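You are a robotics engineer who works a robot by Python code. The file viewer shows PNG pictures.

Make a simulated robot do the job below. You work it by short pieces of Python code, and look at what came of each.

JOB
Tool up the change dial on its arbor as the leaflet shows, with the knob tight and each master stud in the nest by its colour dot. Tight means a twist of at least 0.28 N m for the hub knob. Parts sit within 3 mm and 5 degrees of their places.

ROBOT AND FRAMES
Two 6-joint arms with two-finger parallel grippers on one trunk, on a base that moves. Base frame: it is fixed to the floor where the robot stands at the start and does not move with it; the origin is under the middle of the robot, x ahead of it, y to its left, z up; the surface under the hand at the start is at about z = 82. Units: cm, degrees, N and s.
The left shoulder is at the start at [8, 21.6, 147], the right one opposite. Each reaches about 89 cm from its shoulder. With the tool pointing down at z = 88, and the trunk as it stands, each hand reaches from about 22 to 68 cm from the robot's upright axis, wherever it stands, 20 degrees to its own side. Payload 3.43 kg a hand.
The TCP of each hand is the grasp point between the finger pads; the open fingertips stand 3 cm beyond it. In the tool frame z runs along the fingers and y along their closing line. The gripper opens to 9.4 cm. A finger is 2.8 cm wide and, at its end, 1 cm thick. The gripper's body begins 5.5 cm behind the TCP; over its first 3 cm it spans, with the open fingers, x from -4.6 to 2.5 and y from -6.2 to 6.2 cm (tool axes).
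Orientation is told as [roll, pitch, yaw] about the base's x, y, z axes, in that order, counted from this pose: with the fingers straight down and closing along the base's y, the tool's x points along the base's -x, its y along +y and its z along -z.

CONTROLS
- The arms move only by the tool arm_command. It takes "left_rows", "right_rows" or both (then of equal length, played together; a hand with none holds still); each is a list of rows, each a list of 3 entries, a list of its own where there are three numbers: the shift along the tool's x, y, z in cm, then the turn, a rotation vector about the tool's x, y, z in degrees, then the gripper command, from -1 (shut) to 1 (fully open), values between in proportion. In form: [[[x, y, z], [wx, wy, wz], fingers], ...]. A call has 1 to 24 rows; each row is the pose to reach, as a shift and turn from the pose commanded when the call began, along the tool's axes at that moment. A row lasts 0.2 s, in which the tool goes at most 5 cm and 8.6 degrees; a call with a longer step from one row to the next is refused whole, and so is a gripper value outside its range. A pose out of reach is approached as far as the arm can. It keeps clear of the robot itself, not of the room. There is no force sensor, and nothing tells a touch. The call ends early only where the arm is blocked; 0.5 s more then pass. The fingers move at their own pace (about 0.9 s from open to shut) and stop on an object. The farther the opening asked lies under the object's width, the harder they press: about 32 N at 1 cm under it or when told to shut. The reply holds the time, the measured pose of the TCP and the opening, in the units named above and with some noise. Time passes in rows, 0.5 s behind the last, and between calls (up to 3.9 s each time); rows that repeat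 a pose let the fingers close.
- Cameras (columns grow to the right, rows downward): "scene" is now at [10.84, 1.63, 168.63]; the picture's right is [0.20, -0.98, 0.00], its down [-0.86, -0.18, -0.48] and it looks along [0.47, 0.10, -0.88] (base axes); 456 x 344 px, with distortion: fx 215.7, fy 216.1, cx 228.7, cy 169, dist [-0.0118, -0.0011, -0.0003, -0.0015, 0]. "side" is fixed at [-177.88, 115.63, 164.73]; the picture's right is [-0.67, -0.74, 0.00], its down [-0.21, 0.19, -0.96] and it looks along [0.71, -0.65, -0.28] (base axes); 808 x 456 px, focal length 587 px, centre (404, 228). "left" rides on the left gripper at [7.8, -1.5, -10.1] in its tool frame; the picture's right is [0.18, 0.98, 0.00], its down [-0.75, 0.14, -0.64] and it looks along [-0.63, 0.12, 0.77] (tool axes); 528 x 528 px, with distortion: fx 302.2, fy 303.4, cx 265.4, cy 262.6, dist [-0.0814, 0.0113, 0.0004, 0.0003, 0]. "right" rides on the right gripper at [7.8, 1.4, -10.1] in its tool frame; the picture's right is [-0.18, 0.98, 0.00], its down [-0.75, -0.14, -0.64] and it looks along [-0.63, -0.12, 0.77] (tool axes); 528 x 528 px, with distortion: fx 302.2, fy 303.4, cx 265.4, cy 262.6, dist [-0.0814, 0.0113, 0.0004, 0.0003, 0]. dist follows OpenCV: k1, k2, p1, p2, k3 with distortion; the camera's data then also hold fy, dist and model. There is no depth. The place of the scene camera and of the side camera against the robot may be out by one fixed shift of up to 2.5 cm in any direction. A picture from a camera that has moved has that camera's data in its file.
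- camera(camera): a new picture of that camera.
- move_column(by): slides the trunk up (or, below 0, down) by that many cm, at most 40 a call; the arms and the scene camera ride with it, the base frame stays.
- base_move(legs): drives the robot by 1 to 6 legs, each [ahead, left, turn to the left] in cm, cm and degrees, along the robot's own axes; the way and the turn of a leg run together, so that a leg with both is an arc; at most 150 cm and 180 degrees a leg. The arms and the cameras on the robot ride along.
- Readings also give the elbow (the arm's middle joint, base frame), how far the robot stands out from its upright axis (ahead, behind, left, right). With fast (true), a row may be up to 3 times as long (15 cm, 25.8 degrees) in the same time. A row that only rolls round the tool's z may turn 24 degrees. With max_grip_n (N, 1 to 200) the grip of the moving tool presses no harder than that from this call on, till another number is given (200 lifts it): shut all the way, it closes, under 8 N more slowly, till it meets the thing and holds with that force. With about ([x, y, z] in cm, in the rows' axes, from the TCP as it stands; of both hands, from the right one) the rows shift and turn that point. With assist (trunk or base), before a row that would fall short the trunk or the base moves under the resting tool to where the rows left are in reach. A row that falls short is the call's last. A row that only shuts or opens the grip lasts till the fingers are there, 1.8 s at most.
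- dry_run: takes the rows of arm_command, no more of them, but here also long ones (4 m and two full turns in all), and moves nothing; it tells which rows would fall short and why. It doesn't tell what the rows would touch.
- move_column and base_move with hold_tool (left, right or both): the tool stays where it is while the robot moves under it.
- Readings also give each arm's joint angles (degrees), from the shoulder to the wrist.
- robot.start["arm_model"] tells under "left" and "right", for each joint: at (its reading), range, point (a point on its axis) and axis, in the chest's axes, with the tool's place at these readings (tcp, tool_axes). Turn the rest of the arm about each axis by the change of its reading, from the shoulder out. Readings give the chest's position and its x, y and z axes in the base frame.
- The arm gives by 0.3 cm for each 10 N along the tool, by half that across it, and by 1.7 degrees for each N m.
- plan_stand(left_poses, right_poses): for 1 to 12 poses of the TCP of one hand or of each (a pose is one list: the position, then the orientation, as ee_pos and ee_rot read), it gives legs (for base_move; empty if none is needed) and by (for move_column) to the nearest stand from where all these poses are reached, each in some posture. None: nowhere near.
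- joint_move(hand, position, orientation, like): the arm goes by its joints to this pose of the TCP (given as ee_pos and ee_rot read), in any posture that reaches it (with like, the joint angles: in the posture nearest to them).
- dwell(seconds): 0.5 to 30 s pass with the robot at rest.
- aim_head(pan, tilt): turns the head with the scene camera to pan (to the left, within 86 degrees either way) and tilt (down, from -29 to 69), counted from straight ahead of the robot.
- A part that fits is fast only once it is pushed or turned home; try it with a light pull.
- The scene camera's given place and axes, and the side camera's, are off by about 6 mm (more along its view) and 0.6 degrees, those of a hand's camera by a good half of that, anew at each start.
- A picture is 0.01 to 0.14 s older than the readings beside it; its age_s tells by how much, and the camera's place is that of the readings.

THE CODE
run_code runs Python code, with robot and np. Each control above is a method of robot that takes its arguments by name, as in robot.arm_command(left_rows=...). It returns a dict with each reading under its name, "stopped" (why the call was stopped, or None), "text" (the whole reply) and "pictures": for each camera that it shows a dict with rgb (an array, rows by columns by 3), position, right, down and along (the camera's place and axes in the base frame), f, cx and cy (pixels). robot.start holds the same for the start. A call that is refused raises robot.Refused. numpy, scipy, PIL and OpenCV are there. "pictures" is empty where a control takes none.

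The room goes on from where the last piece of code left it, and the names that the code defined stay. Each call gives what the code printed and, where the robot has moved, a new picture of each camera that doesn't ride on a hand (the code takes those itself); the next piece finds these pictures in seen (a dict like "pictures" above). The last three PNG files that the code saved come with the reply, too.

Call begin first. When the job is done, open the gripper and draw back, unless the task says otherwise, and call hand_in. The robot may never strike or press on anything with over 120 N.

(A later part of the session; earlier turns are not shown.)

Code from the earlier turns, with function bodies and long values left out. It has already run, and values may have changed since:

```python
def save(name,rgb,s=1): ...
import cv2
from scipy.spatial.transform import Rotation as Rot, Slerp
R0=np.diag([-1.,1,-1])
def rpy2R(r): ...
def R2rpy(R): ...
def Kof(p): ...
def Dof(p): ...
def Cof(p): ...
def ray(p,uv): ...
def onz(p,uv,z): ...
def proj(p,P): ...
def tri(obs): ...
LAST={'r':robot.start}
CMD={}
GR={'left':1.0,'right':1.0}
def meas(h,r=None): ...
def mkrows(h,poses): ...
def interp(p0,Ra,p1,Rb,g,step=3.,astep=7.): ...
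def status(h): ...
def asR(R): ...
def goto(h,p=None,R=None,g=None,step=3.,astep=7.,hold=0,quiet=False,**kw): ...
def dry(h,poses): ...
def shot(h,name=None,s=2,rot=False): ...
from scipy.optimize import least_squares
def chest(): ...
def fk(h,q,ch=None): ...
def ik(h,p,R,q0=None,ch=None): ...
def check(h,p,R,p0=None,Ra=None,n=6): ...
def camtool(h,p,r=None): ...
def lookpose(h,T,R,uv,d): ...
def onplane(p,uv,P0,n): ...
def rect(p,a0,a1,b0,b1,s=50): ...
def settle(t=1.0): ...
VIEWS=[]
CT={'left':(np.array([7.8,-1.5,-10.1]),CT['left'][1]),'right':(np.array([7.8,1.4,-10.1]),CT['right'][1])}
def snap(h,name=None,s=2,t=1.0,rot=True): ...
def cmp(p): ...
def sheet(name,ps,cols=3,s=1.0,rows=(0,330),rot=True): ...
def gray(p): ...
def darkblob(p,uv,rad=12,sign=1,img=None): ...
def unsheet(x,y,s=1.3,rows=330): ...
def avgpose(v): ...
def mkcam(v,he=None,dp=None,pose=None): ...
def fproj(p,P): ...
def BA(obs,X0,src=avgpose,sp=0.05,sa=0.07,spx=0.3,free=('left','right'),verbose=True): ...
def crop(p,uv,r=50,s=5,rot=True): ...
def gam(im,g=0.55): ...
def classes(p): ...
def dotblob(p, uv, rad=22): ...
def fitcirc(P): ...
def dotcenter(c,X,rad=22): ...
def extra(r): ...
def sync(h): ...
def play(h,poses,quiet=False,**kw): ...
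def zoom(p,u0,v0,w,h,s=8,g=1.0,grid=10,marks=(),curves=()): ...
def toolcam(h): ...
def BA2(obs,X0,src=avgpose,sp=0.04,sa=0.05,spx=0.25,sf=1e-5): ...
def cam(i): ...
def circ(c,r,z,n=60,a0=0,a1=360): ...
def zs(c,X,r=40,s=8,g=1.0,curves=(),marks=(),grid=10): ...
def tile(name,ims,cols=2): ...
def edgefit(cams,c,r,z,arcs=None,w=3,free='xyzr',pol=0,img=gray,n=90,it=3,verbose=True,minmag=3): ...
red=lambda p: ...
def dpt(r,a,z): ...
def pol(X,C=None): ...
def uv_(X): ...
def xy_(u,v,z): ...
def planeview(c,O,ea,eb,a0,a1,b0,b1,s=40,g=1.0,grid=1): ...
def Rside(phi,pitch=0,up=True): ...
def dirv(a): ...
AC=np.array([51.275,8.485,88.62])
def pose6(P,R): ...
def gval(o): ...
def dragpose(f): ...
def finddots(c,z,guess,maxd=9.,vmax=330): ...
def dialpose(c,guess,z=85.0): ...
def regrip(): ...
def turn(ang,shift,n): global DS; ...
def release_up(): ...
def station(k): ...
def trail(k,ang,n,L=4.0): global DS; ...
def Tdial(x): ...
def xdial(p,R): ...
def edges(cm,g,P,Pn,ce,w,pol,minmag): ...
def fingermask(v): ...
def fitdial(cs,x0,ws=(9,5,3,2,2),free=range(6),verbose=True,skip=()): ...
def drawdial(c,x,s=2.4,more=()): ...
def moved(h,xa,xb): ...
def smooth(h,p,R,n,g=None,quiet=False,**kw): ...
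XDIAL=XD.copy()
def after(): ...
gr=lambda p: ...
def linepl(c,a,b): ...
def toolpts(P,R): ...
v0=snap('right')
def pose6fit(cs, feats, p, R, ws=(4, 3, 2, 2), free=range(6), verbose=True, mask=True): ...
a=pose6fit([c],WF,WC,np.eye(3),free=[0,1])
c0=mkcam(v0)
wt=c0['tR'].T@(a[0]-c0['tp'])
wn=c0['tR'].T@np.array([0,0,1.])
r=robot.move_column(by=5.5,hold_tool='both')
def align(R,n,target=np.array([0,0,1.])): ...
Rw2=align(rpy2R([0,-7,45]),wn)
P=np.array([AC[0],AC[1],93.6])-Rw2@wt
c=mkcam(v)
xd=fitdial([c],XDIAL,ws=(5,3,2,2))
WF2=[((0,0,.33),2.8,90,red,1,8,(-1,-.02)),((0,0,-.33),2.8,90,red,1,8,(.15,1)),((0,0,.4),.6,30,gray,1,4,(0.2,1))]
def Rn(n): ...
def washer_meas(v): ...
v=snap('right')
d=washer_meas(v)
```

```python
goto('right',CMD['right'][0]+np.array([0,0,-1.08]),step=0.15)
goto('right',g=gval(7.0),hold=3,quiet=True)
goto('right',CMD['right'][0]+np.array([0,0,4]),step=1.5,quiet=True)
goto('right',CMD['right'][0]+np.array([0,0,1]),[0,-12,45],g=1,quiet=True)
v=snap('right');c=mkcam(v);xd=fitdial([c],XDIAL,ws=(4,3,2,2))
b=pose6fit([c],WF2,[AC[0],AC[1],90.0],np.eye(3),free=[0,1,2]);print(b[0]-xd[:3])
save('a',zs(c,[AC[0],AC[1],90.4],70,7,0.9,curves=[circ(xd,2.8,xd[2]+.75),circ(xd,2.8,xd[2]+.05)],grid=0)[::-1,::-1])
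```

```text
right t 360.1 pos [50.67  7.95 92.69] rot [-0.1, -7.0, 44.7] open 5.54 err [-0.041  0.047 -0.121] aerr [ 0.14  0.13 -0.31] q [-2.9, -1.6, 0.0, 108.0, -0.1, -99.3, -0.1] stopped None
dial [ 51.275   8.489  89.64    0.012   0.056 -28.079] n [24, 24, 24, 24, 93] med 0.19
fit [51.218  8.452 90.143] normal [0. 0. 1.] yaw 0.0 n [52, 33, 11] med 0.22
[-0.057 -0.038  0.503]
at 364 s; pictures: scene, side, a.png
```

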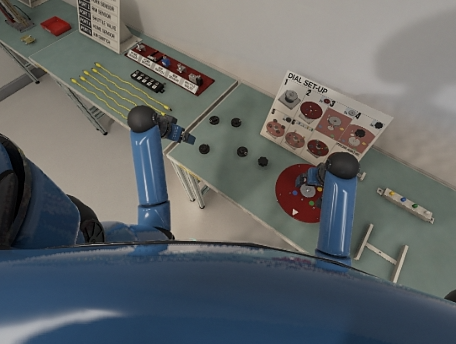

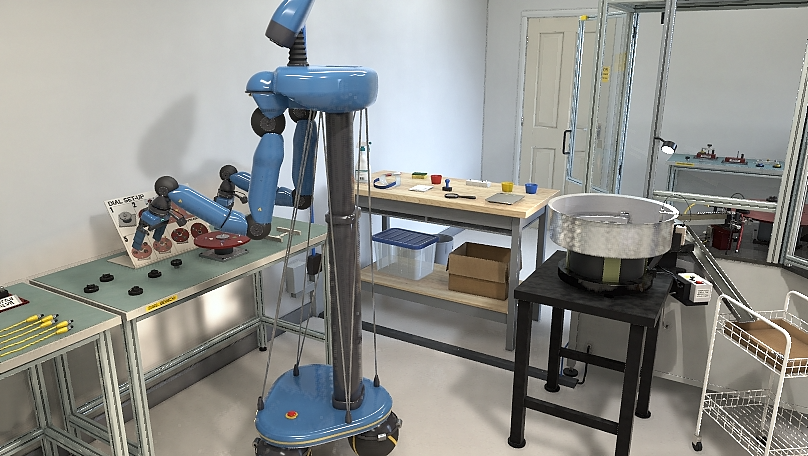

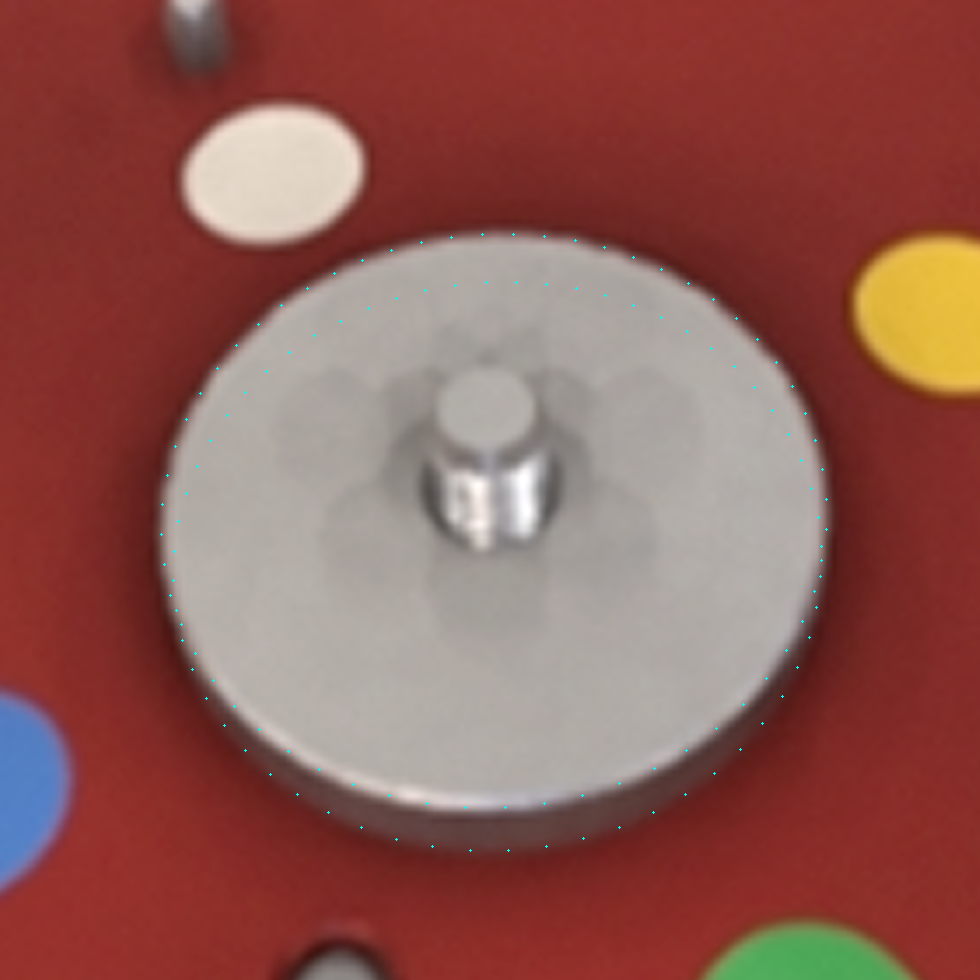

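```python
KN=np.array([49.3,30.2,84.5]);print(mkcam(VIEWS[11])['position'])
ps=[]
goto('right',[50,18,98],[0,-10,60],quiet=True)
for rpy,uv,d in[([0,0,60],(265,90),18),([0,0,150],(265,90),18),([0,-30,140],(265,170),17),([0,-45,20],(265,185),17)]:
    P=lookpose('right',KN,rpy,uv,d);c=check('right',P,rpy);print(P,c,'cam',uv_(P+rpy2R(rpy)@[9,1.4,-11]),'tcp',uv_(P),'wrist',uv_(P+rpy2R(rpy)@[0,0,-20.5]))
```

```text
[ 43.551  27.771 101.223]
[52.307 33.794 92.106] (array([-20.1,  43.3,   0. ,  39.3,  -0. , -82.7,   1.7]), 0, 13.2) cam [ 52.31  12.17 103.11] tcp [59.82 17.32 92.11] wrist [ 59.82  17.32 112.61]
[45.706 33.207 92.106] (array([-25.8,  34.2,   0. ,  55.8,  -0. , -90. , -82.5]), 0, 12.9) cam [ 58.48  11.14 103.11] tcp [53.33 18.65 92.11] wrist [ 53.33  18.65 112.61]
[50.701 29.258 89.934] (array([ -8.3,  30.7,   0. ,  52.9,  30.1, -84.5, -93.2]), 0, 16.6) cam [63.1   1.55 94.96] tcp [56.97 13.44 89.93] wrist [ 62.6    4.87 107.69]
[46.221 29.028 88.594] (array([-37.5,  12.3,   0. ,  72.8, -42.1, -65. ,  70.7]), 0, 20.5) cam [38.42 15.09 90.01] tcp [52.62 14.5  88.59] wrist [ 38.15  13.67 103.09]
at 366 s; pictures: scene, side
```

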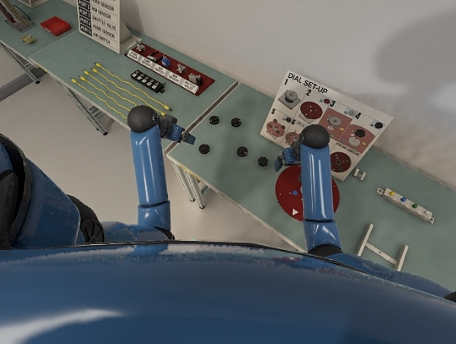

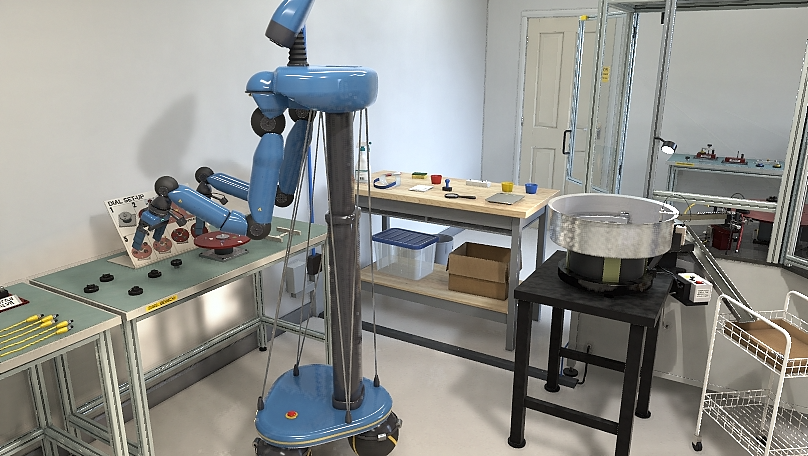

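```python
ps=[]
for rpy,uv,d in[([0,0,150],(265,90),18),([0,0,60],(265,90),18),([0,-45,20],(265,185),18)]:
    P=lookpose('right',KN,rpy,uv,d);c=check('right',P,rpy);assert c[2]>1 and c[1]<0.05
    goto('right',P,rpy,quiet=True);p=snap('right');cmp(p);ps.append(p)
goto('right',[50,30,93],[0,-5,60],quiet=True)
tile('a',[zs(mkcam(p),KN,55,6,0.55) for p in ps+[VIEWS[14]]])
```

```text
78 cam [0.12 0.09 0.09] [ 0.02  0.05 -0.14] ee [0.15 0.15 0.14] [-0.07  0.27 -0.1 ] fk [0.19 0.05 0.07] [-0.02  0.23 -0.04] chest [  4.28  -6.94 144.13]
79 cam [0.13 0.16 0.05] [-0.33  0.04 -0.37] ee [ 0.07 -0.15  0.2 ] [-0.22  0.01 -0.3 ] fk [0.13 0.   0.09] [-0.22  0.01 -0.23] chest [  4.28  -6.95 144.13]
80 cam [ 0.06  0.07 -0.  ] [-0.01 -0.07  0.17] ee [ 0.05 -0.03 -0.05] [ 0.03 -0.09  0.3 ] fk [ 0.08 -0.04 -0.03] [-0.02 -0.1   0.2 ] chest [  4.27  -6.96 144.13]
at 380 s; pictures: scene, side, a.png
```

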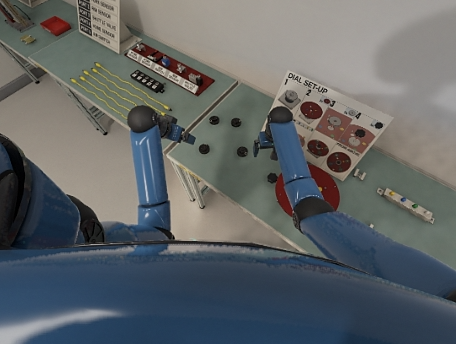

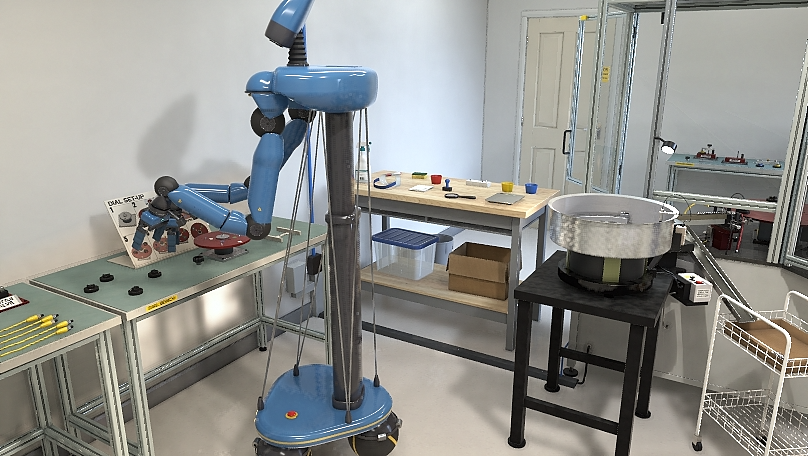

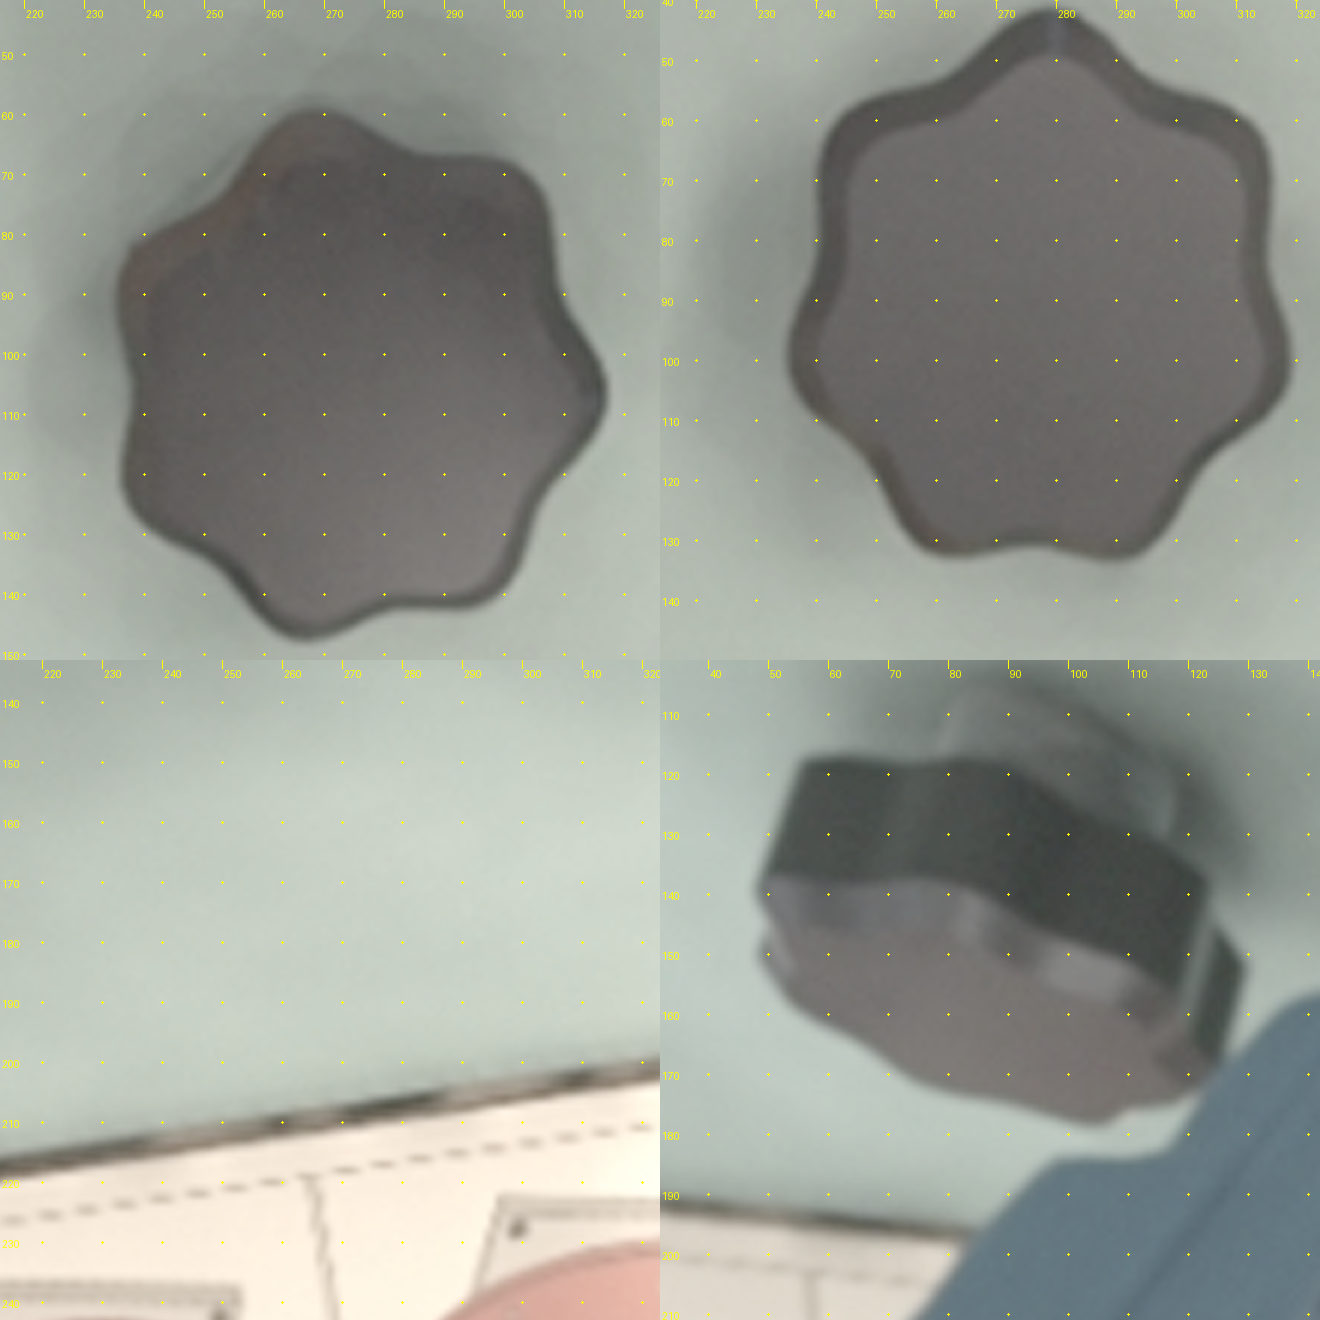

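```python
save('a',np.hstack([cv2.resize(np.asarray(seen['scene']['rgb'])[100:240,180:350],None,fx=4,fy=4,interpolation=cv2.INTER_CUBIC),cv2.resize(np.asarray(seen['side']['rgb'])[180:320,80:250],None,fx=4,fy=4,interpolation=cv2.INTER_CUBIC)]))
v=snap('right');cmp(v)
sheet('b',[VIEWS[80],v],2,1.3)
print(VIEWS[80]['cmd'][0],VIEWS[80]['ee'][0],VIEWS[80]['position'])
```

```text
81 cam [ 0.05 -0.07  0.22] [-0.01  0.35 -0.33] ee [-0.12 -0.06  0.18] [-0.02  0.36 -0.37] fk [ 0.03 -0.05  0.25] [ 0.19  0.34 -0.31] chest [  4.25  -7.   144.2 ]
[45.312 28.781 88.93 ] [45.36 28.75 88.88] [33.01 25.8  90.54]
at 381 s; pictures: scene, side, a.png, b.png
```

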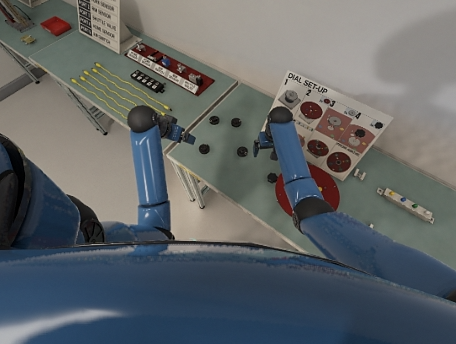

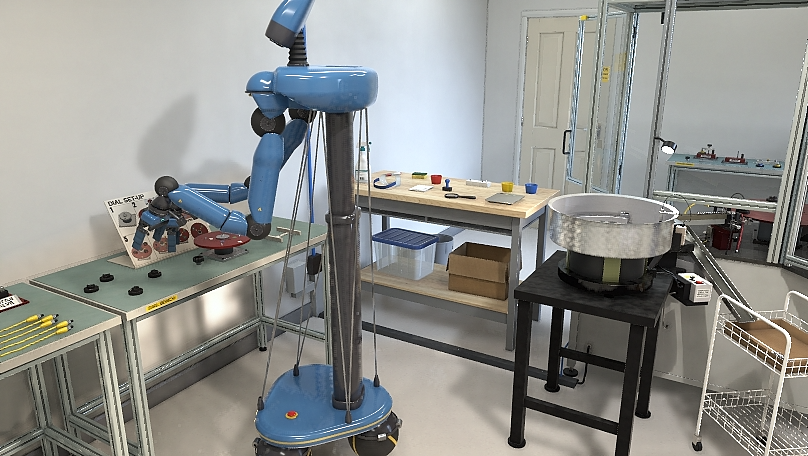

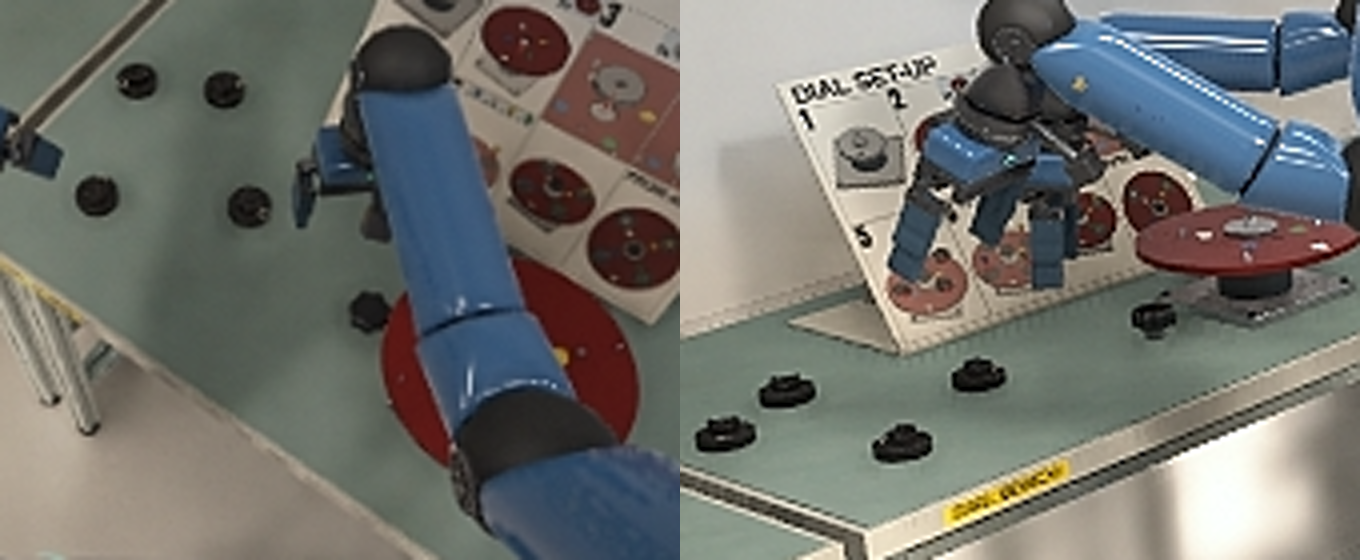

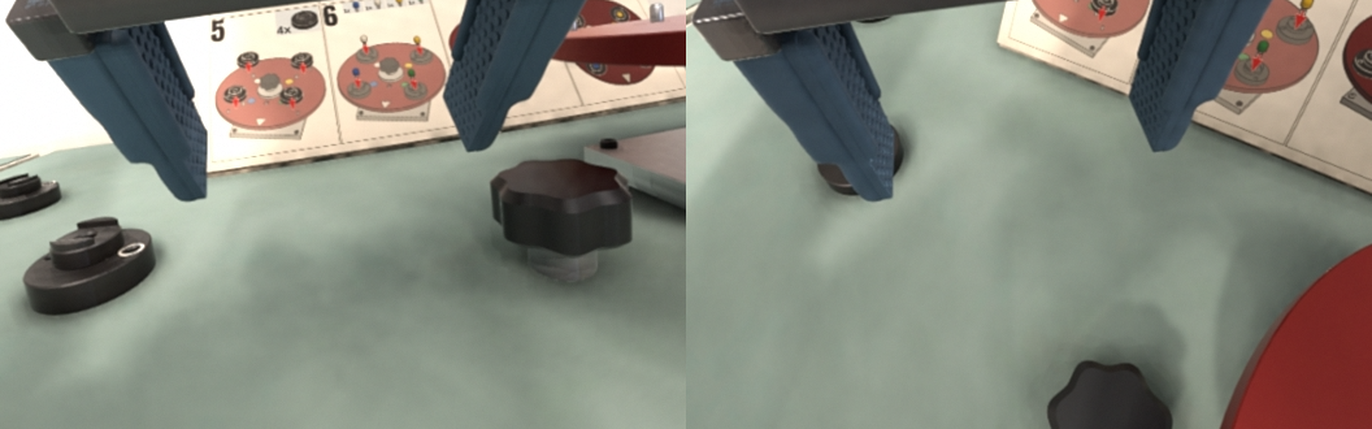

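```python
k=onz(mkcam(VIEWS[80]),unsheet(562,178),85.2);print(k,np.linalg.norm(k[:2]-AC[:2]))
KN=np.array([k[0],k[1],84.8]);ps=[]
goto('right',[49,28,96],[0,0,60],step=1.5,astep=3,quiet=True)
for rpy,uv,d in[([0,0,60],(265,110),21),([0,0,130],(265,110),21),([0,0,-10],(265,110),21)]:
    P=lookpose('right',KN,rpy,uv,d);c=check('right',P,rpy);print(P,c);assert c[2]>1 and c[1]<0.05
    goto('right',P,rpy,step=1.5,astep=6,quiet=True);p=snap('right');cmp(p);ps.append(p)
    xd=fitdial([mkcam(p)],XDIAL,ws=(4,3,2,2)) if rpy[2]==130 else None
tile('a',[zs(mkcam(p),KN,55,6,0.55) for p in ps+[VIEWS[80]]])
```

```text
[46.528 21.858 85.2  ] 14.190266232291124
[48.499 24.243 95.137] (array([ -18.7,   21.4,    0. ,   82.1,   -0. , -103.5,    0.3]), 0, 11.5)
82 cam [ 0.01  0.15 -0.08] [-0.2   0.08 -0.28] ee [-0.03 -0.   -0.04] [-0.26  0.15 -0.2 ] fk [-0.03 -0.05  0.  ] [-0.18  0.11 -0.34] chest [  4.26  -6.99 144.2 ]
[44.961 24.526 95.137] (array([ -22.6,   19.1,    0. ,   85.6,   -0. , -104.7,  -65.7]), 0, 10.3)
83 cam [0.05 0.12 0.11] [-0.25  0.1  -0.29] ee [-0.05 -0.01  0.06] [-0.13  0.15 -0.2 ] fk [-0.05 -0.07  0.11] [-0.32  0.27 -0.22] chest [  4.26  -6.99 144.2 ]
dial [ 51.283   8.486  89.977  -1.754  -1.419 -28.255] n [41] med 0.12
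[49.443 20.821 95.137] (array([ -15.6,   17.4,    0. ,   88.1,   -0. , -105.4,   67.2]), 0, 9.6)
84 cam [0.09 0.15 0.05] [-0.07  0.49 -0.06] ee [-0.06  0.03  0.01] [-0.14  0.33  0.  ] fk [ 0.01 -0.03  0.11] [-0.01  0.36  0.04] chest [  4.26  -6.99 144.2 ]
at 394 s; pictures: scene, side, a.png
```

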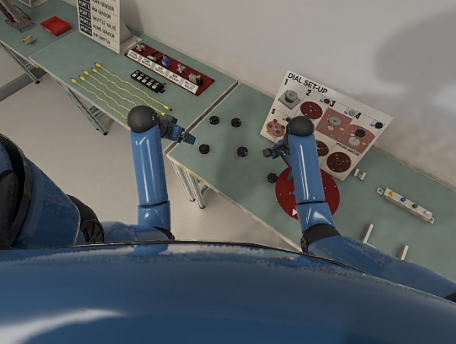

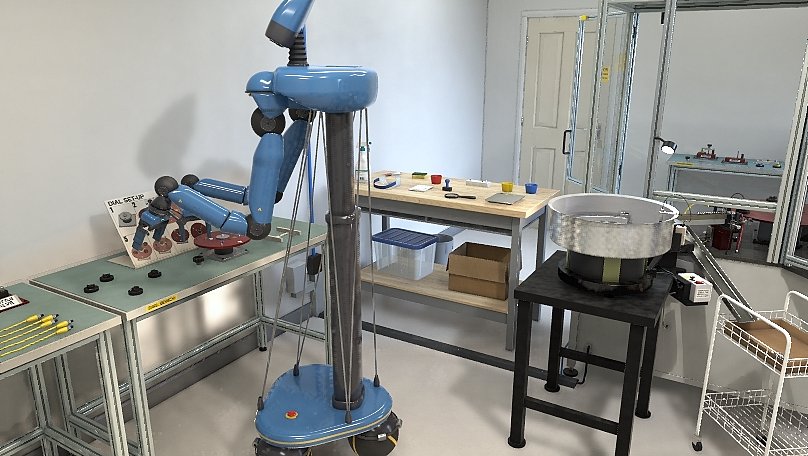

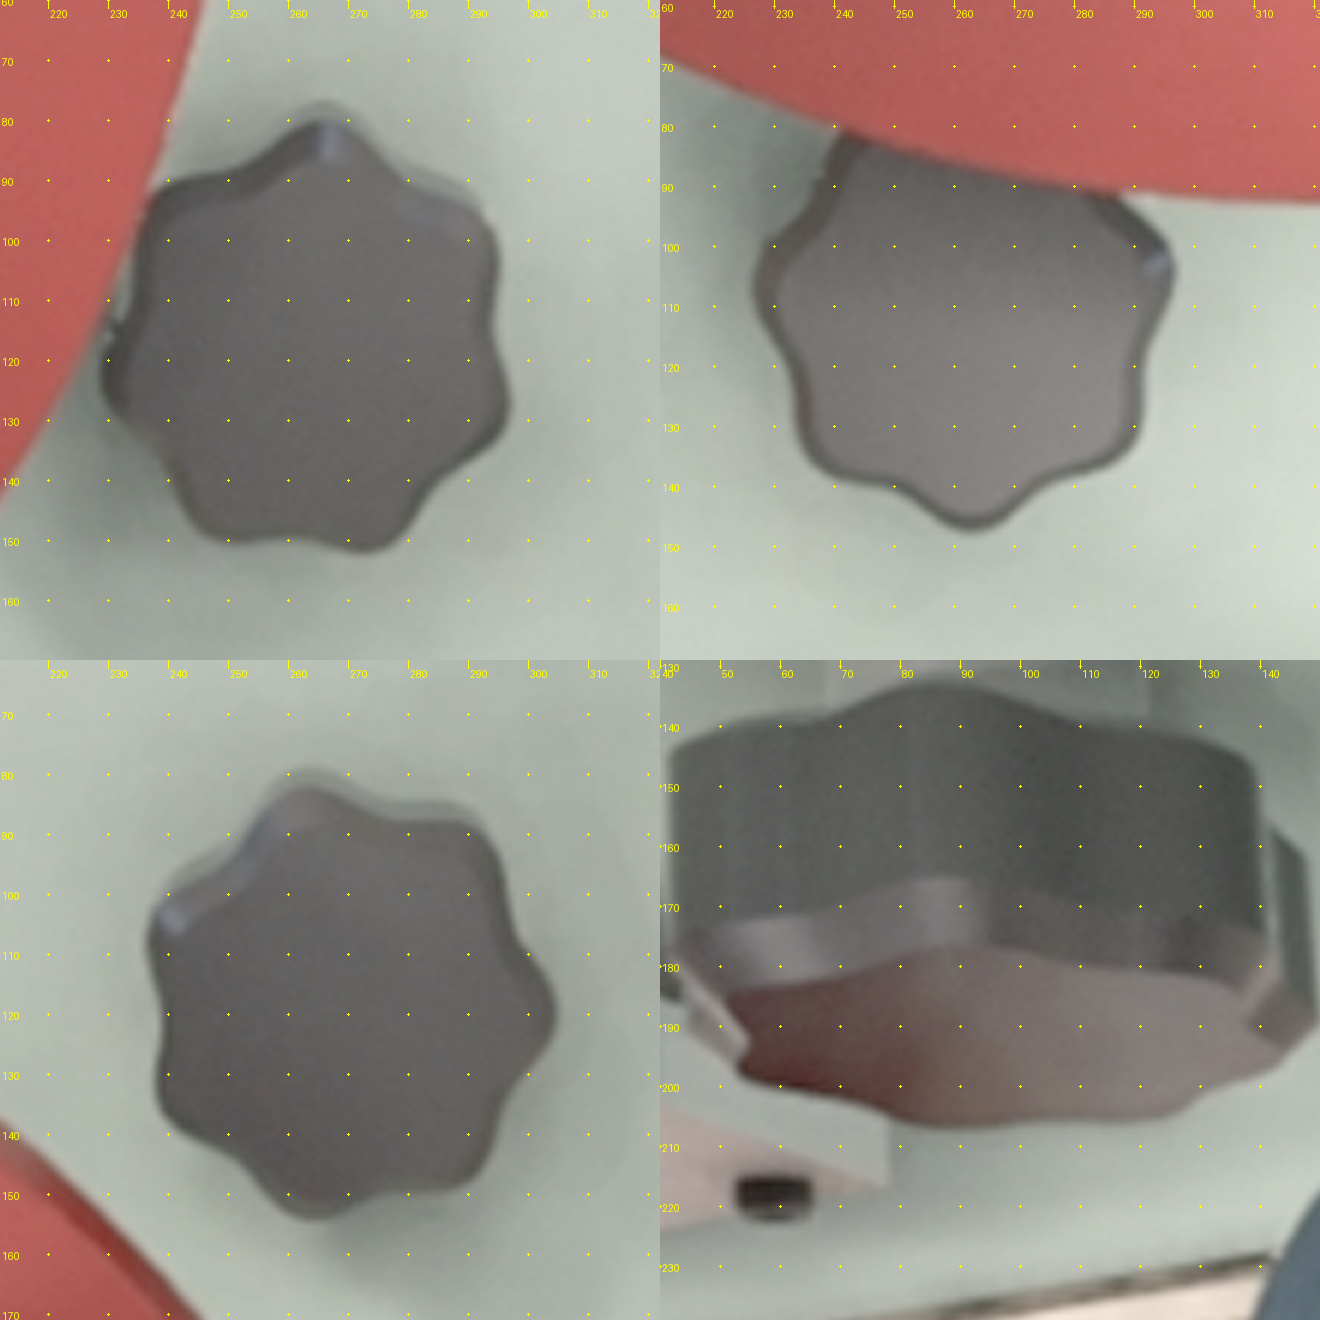

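```python
def starpts(x,a,z=None,sc=1):
    r=(x[4]+x[5]*np.cos(7*(a-np.radians(x[3]))))*sc
    return np.c_[x[0]+r*np.cos(a),x[1]+r*np.sin(a),np.full(len(a),x[2] if z is None else z)]
gch=lambda p:np.asarray(p['rgb'])[...,1].astype(float)
def fitstar(cs,x0,free=(0,1,3),ws=(6,4,3,2,2),img=gch,pol=1,mm=8,far=0.3,verbose=True,dz=1.25):
    x=np.array(x0,float);free=list(free);ims=[img(c).astype(np.float32) for c in cs];ms=[fingermask(c) for c in cs]
    for w in ws:
        data=[]
        for c,g,m in zip(cs,ims,ms):
            a=np.radians(np.arange(0,360,3.));P=starpts(x,a);T=starpts(x,a+1e-3)-P;N=np.c_[T[:,1],-T[:,0]];N/=np.linalg.norm(N,axis=1,keepdims=True)
            d=c['position']-P;facing=(d[:,:2]*N).sum(1)/np.linalg.norm(d,axis=1)
            a=a[facing<far]
            ok,e,nr=edges(c,g,starpts(x,a),starpts(x,a+1e-3),x[:3],w,pol,mm)
            ei=np.clip(e.round().astype(int),0,527);ok&=m[ei[:,1],ei[:,0]]==0
            data.append((c,a[ok],e[ok],nr[ok]))
        def f(y):
            xx=x.copy();xx[free]=y
            return np.concatenate([((fproj(c,starpts(xx,a))-e)*nr).sum(1) for c,a,e,nr in data if len(a)])
        s=least_squares(f,x[free],loss='cauchy',f_scale=0.4 if w<4 else 1.5);x[free]=s.x
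    if verbose: print('star',x,[len(d[1]) for d in data],np.median(np.abs(s.fun)).round(2))
    return x,np.median(np.abs(s.fun)),len(s.fun)
cs=[cam(i) for i in(82,83,84)]
a=tri([(cs[0],(266,80)),(cs[1],(296.5,103)),(cs[2],(237.3,101))]);print(a)
k0=onz(cs[0],(263.5,116),85.0);ph=np.degrees(np.arctan2(*(a[0]-k0)[1::-1]));print(k0,ph)
KS=fitstar(cs,[k0[0],k0[1],85.0,ph,2.05,.14],free=range(6),far=0.05)[0]
c=cam(80);aa=np.radians(np.arange(0,360,4.))
tile('a',[zs(c_,KS[:3]-[0,0,.9],65,5,0.55,curves=[starpts(KS,aa),starpts(KS,aa,KS[2]-1.25),starpts(KS,aa,KS[2]+.3,.88),circ(KS,1.2,82,40)]) for c_ in(cs[0],c)])
print(np.linalg.norm(KS[:2]-AC[:2]),np.degrees(np.arctan2(*(KS[:2]-AC[:2])[::-1])))
```

```text
(array([45.19 , 20.386, 84.463]), [array([ 1.5, -0.7]), array([-0.2, -0.5]), array([0.3, 1.2])])
[46.671 21.716 85.   ] -138.05586406228454
star [  46.833   21.896   84.811 -135.894    2.089    0.142] [86, 82, 84] 0.13
14.127588030566919 108.32451713101857
at 394 s; pictures: a.png
```

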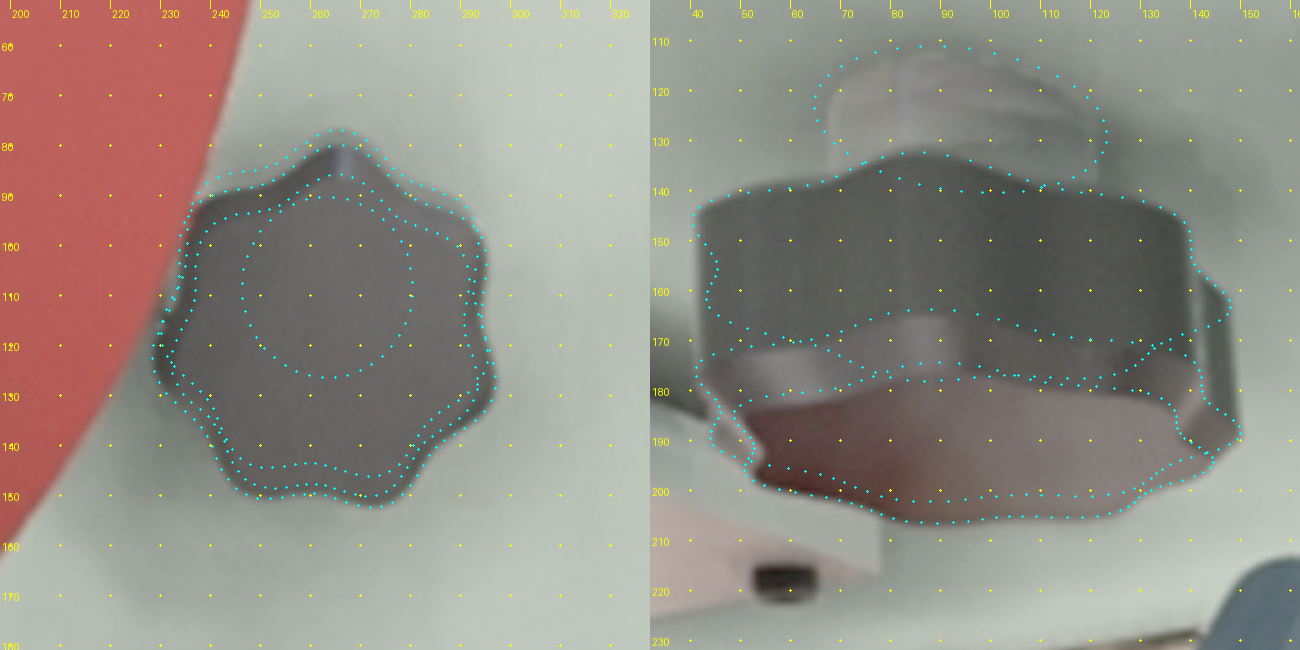

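```python
Rk=rpy2R([0,0,-71.6]);Pk=np.array([KS[0],KS[1],86.5])+0.08*dirv(18.4)+0.15*dirv(108.4)
print(check('right',Pk+[0,0,8],Rk),ik('right',Pk,Rk))
goto('right',Pk+[0,0,8],Rk,g=gval(6.0),step=1.5,astep=6,quiet=True)
goto('right',Pk+[0,0,2.5],step=0.8)
v=snap('right');cmp(v);k=fitstar([mkcam(v)],KS)[0]
save('a',v['rgb'][::-1,::-1][180:],2.4)
```

```text
(array([ -19.1,   16.8,    0. ,   87.7,   -0. , -104.6,  132.4]), 0, 9.7) (array([-19.1,  16.6,   0. ,  73.6,  -0. , -90.3, 132.4]), 0.0, 24.7)
right t 398.3 pos [46.77 22.01 88.87] rot [-0.1, -0.2, -71.7] open 6.0 err [-0.092 -0.054 -0.13 ] aerr [-0.22  0.03 -0.1 ] q [-19.3, 16.6, 0.0, 78.2, -0.1, -94.9, 132.6] stopped None
85 cam [ 0.06  0.13 -0.03] [-0.14 -0.01 -0.23] ee [-0.09 -0.06 -0.09] [-0.19 -0.06 -0.1 ] fk [-0.07  0.07 -0.01] [-0.22  0.02 -0.05] chest [  4.26  -7.   144.2 ]
star [  46.798   21.798   84.811 -136.097    2.089    0.142] [92] 0.25
at 399 s; pictures: scene, side, a.png
```

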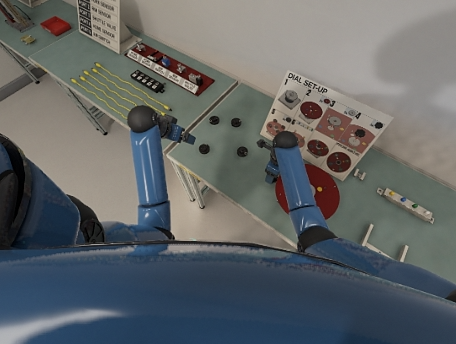

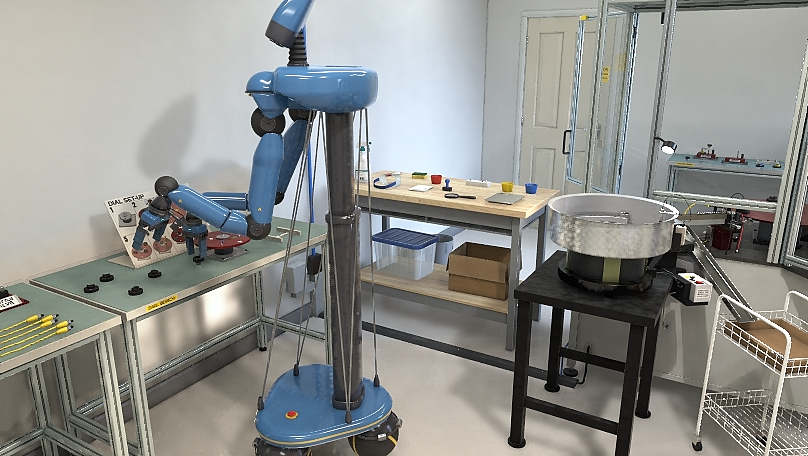

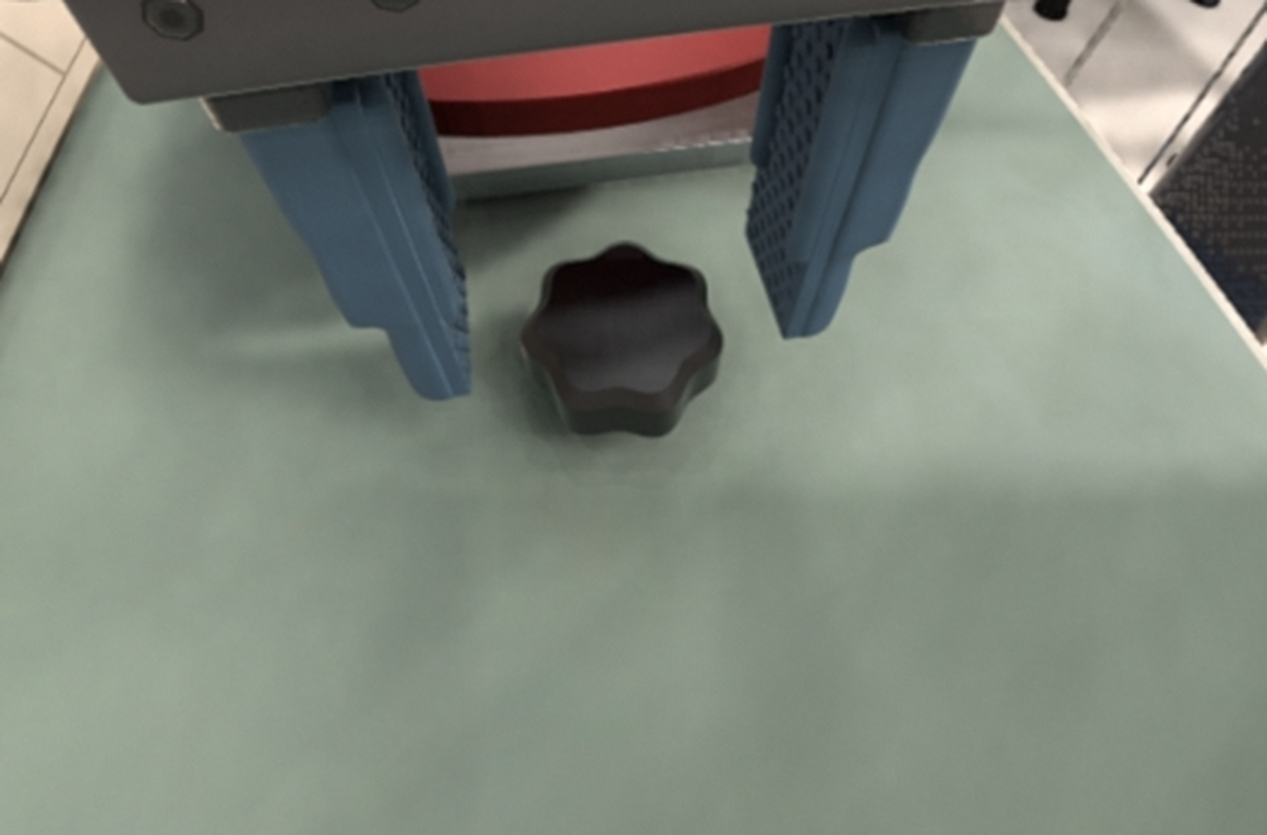

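```python
c=mkcam(v);off=CMD['right'][0]-c['tp']
Pk=np.array([k[0],k[1],86.5])+0.08*dirv(18.4)+off*[1,1,0]+0.03*dirv(108.4)
goto('right',Pk,g=gval(5.4),step=0.5,hold=1);goto('right',g=gval(4.4),hold=2);goto('right',g=-1,hold=3)
v0=snap('right');c0=mkcam(v0);k0=fitstar([c0],k)[0];kt=c0['tR'].T@(k0[:3]-c0['tp']);print('in hand',kt,k0[3]-R2rpy(c0['tR'])[2])
goto('right',Pk+[0,0,.6],step=0.3,quiet=True);goto('right',Pk+[0,0,1.2]+2*dirv(108.4),step=0.5,quiet=True)
goto('right',Pk+[0,0,10]+2*dirv(108.4),step=1.2)
v=snap('right');c=mkcam(v)
def knob_inhand(v,kt,ph,free=(0,1,3),**kw):
    c=mkcam(v,pose=(np.zeros(3),R0));p=R0@kt
    x=fitstar([c],[p[0],p[1],p[2],ph,KS[4],KS[5]],free=free,**kw)[0];return R0@x[:3],x[3]
KPH=k0[3]-R2rpy(c0['tR'])[2]
print(knob_inhand(v,kt,KPH));print(knob_inhand(v,kt,KPH,free=(0,1,2,3)))
tile('a',[zoom(x,200,160,140,140,4.7,0.6,10) for x in(v0,v)])
```

```text
right t 400.7 pos [46.86 21.76 86.46] rot [-0.1, -0.3, -71.7] open 5.4 err [-0.039 -0.045 -0.04 ] aerr [-0.32  0.   -0.1 ] q [-19.0, 16.4, 0.0, 74.2, -0.1, -90.8, 132.4] stopped None
right t 401.9 pos [46.86 21.78 86.51] rot [-0.1, -0.3, -71.7] open 4.42 err [-0.039 -0.025  0.01 ] aerr [-0.32  0.   -0.1 ] q [-19.0, 16.4, 0.0, 74.3, -0.1, -90.9, 132.4] stopped None
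right t 403.3 pos [46.88 21.8  86.46] rot [-0.2, -0.3, -71.8] open 4.21 err [-0.019 -0.005 -0.04 ] aerr [-0.35  0.1  -0.2 ] q [-19.0, 16.5, 0.0, 74.0, -0.1, -90.8, 132.4] stopped None
star [  46.925   21.953   84.811 -135.593    2.089    0.142] [48] 0.23
in hand [0.093 0.004 1.691] -63.84158843194311
right t 408.5 pos [46.42 23.78 96.52] rot [-0.1, -0.3, -71.8] open 4.21 err [0.152 0.077 0.02 ] aerr [-0.32  0.   -0.2 ] q [-20.7, 19.5, 0.0, 87.8, -0.1, -107.5, 134.1] stopped None
star [ -0.042  -0.017  -1.691 -64.141   2.089   0.142] [41] 0.23
(array([ 0.042, -0.017,  1.691]), np.float64(-64.14071425615451))
star [ -0.095  -0.01   -1.619 -64.199   2.089   0.142] [41] 0.19
(array([ 0.095, -0.01 ,  1.619]), np.float64(-64.19879800555798))
at 410 s; pictures: scene, side, a.png
```

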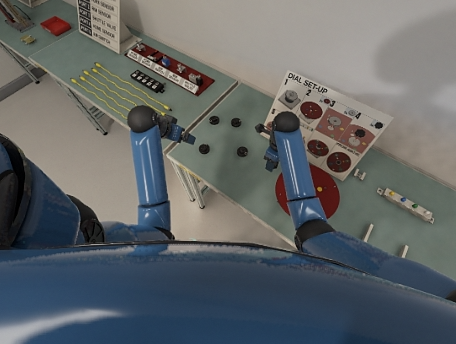

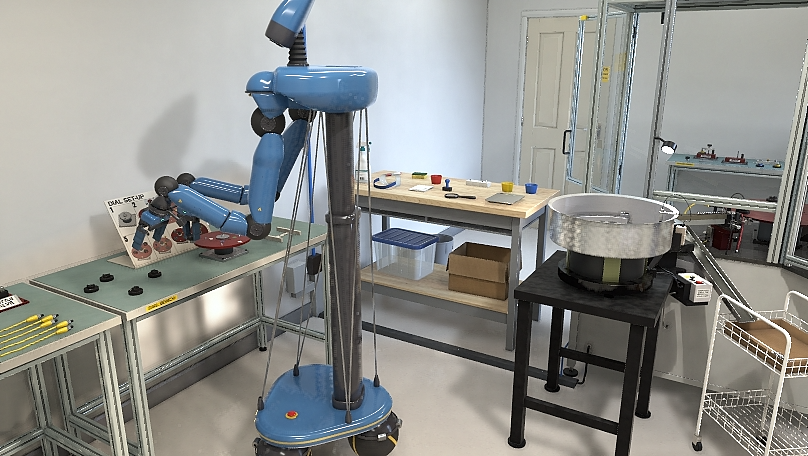

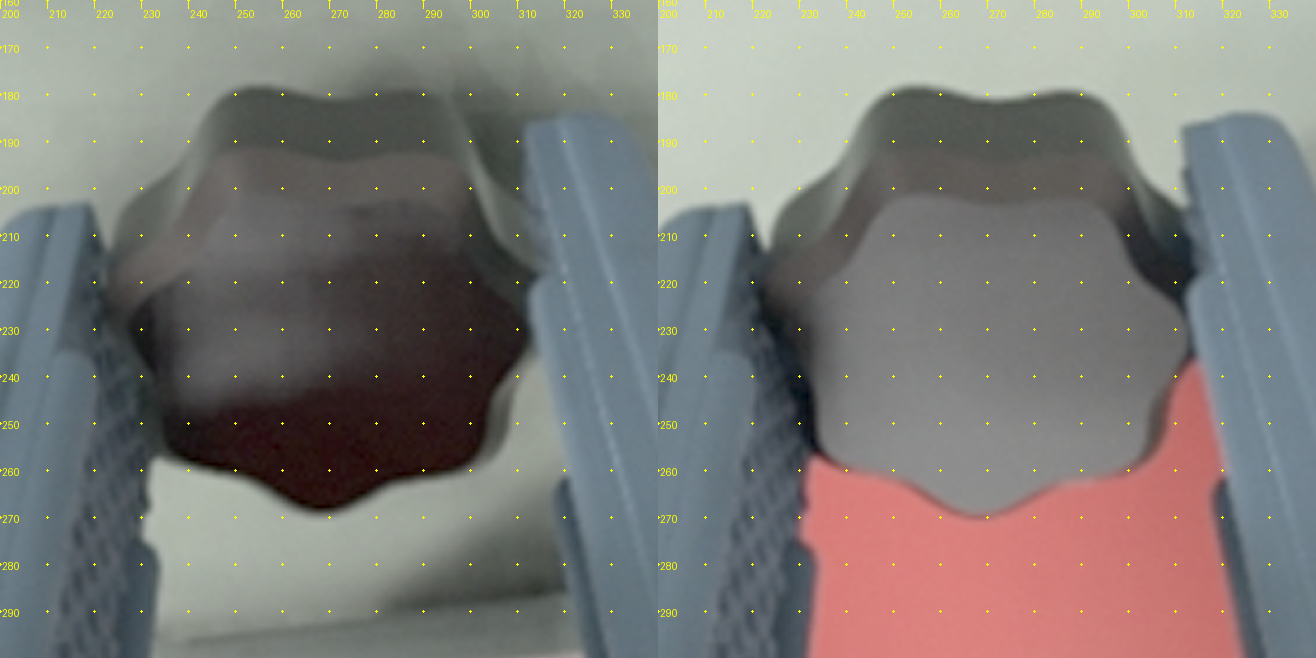

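```python
KT=np.array([0.07,0.0,1.68])   # shoulder centre in tool; hub bottom is 2.81 further
r=robot.move_column(by=2.5,hold_tool='both');LAST['r']=r;print(extra(r));settle();sync('right');sync('left');status('left')
rpyL=[0,-60,-35];PLs=lookpose('left',[AC[0],AC[1],91.5],rpyL,(265,150),27);RL=rpy2R(rpyL)
print(PLs,'cam',PLs+RL@CT['left'][0],'tips',[np.linalg.norm((PLs+RL@[0,s*5.2,3]-AC)[:2]).round(1) for s in(-1,1)],(PLs+RL@[0,0,3])[2])
mid=np.array([33,30,103.]);print(check('left',mid,[0,-45,-10]),check('left',PLs,rpyL,mid,[0,-45,-10]))
Ph=np.array([AC[0],AC[1],97.2])
print([ik('right',Ph,[0,0,y],[-3,0,0,110,0,-108,44-y]) for y in(200,-110)])
dry('left',[(mid,[0,-45,-10]),(PLs,rpyL)])
```

```text
[]
left t 411.6 pos [ 21.79  48.91 105.27] rot [-0.1, -28.1, 31.6] open 9.42 err [0.04  0.026 0.043] aerr [ 0.01 -0.04 -0.09] q [17.3, 1.9, 0.0, 118.0, 12.5, -94.5, -23.4] stopped None
[39.842 16.27  98.215] cam [28.622 22.296 96.51 ] tips [np.float64(12.5), np.float64(12.3)] 96.71513247998665
(array([ -3.4,  -9. ,   0. , 118.5,  32.7, -78. , -46. ]), 0, 22.9) (array([-19.5,  -6. ,   0. ,  99.3,  54.1, -63.9, -69.1]), 0, 30.8)
[(array([  -2.8,    4.1,    0. ,  104.9,   -0. , -109. , -155.6]), 0.0, 6.0), (array([  -2.8,    4.1,    0. ,  104.9,   -0. , -109. ,  154.4]), 0.0, 6.0)]
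every row is in reach
at 412 s; pictures: scene, side
```

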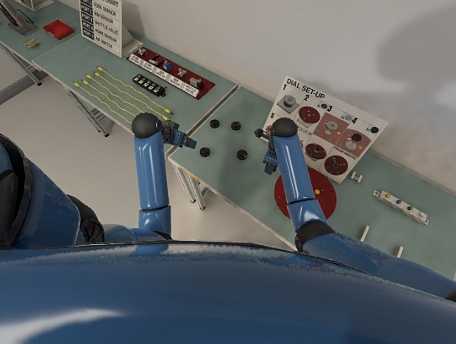

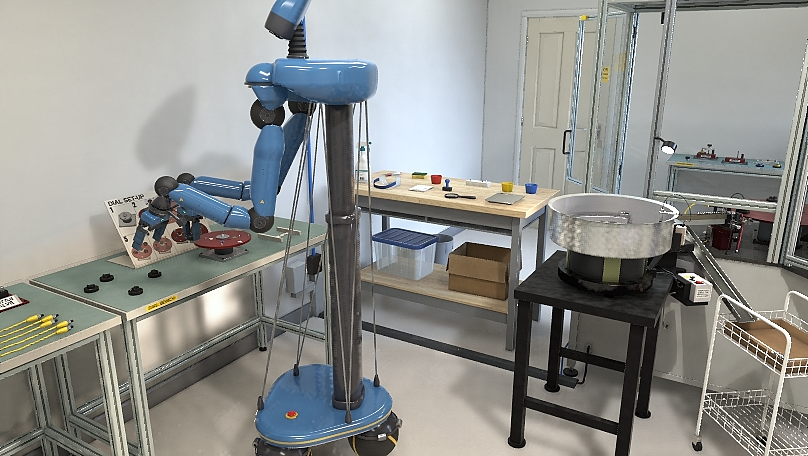

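```python
YAW={'right':-71.6}
def Ry(y): return rpy2R([0,0,y])
def kpose(y,z,ax): R=Ry(y);return np.array([ax[0],ax[1],z])-R@(KT*[1,1,0]),R
def spin(y1,z1,ax,g=None,step=8.3,quiet=True):
    y0=YAW['right'];z0=CMD['right'][0][2];n=int(max(1,np.ceil(abs(y1-y0)/step)));g=GR['right'] if g is None else g
    ps=[(*kpose(y0+(y1-y0)*i/n,z0+(z1-z0)*i/n,ax),g) for i in range(1,n+1)]
    for i in range(0,n,20): play('right',ps[i:i+20],quiet=quiet or i+20<n)
    YAW['right']=y1
AX=AC[:2].copy()
goto('right',CMD['right'][0]+[0,0,1.0],quiet=True)
goto('right',*kpose(-71.6,97.4,AX),step=1.5,quiet=True)
goto('left',mid,[0,-45,-10],step=2,astep=4,quiet=True);goto('left',PLs-[0,0,1.2],rpyL,step=1.2,astep=2.5,quiet=True)
goto('right',*kpose(-71.6,96.7,AX),step=.5,quiet=True)
KV=[]
for y in(-71.6,18.4,108.4,198.4):
    spin(y,96.7,AX);a=snap('left');b=snap('right',t=0);KV.append((a,b));cmp(b)
tile('a',[zs(mkcam(a),[AC[0],AC[1],92.5],45,7,0.7)[::-1,::-1] for a,b in KV])
```

```text
89 cam [-0.07  0.01 -0.06] [ 0.07  0.13 -0.16] ee [-0.18  0.02 -0.12] [-0.16  0.16 -0.1 ] fk [-0.09 -0.1  -0.1 ] [-0.06  0.08 -0.14] chest [  4.25  -7.02 146.77]
91 cam [ 0.03  0.14 -0.19] [-0.04  0.04 -0.33] ee [ 0.06  0.16 -0.14] [-0.03  0.09 -0.2 ] fk [-0.03  0.02 -0.07] [ 0.01  0.01 -0.24] chest [  4.25  -7.01 146.77]
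93 cam [-0.04  0.03  0.02] [ 0.1  -0.19 -0.28] ee [ 0.1  -0.04 -0.15] [ 0.22 -0.03 -0.3 ] fk [-0.07 -0.11 -0.1 ] [ 0.14  0.01 -0.21] chest [  4.25  -7.01 146.77]
95 cam [ 0.15  0.08 -0.14] [ 0.26  0.19 -0.19] ee [ 0.08 -0.09 -0.1 ] [ 0.1   0.35 -0.1 ] fk [ 0.05 -0.08 -0.14] [ 0.21  0.35 -0.22] chest [  4.25  -7.01 146.77]
at 434 s; pictures: scene, side, a.png
```

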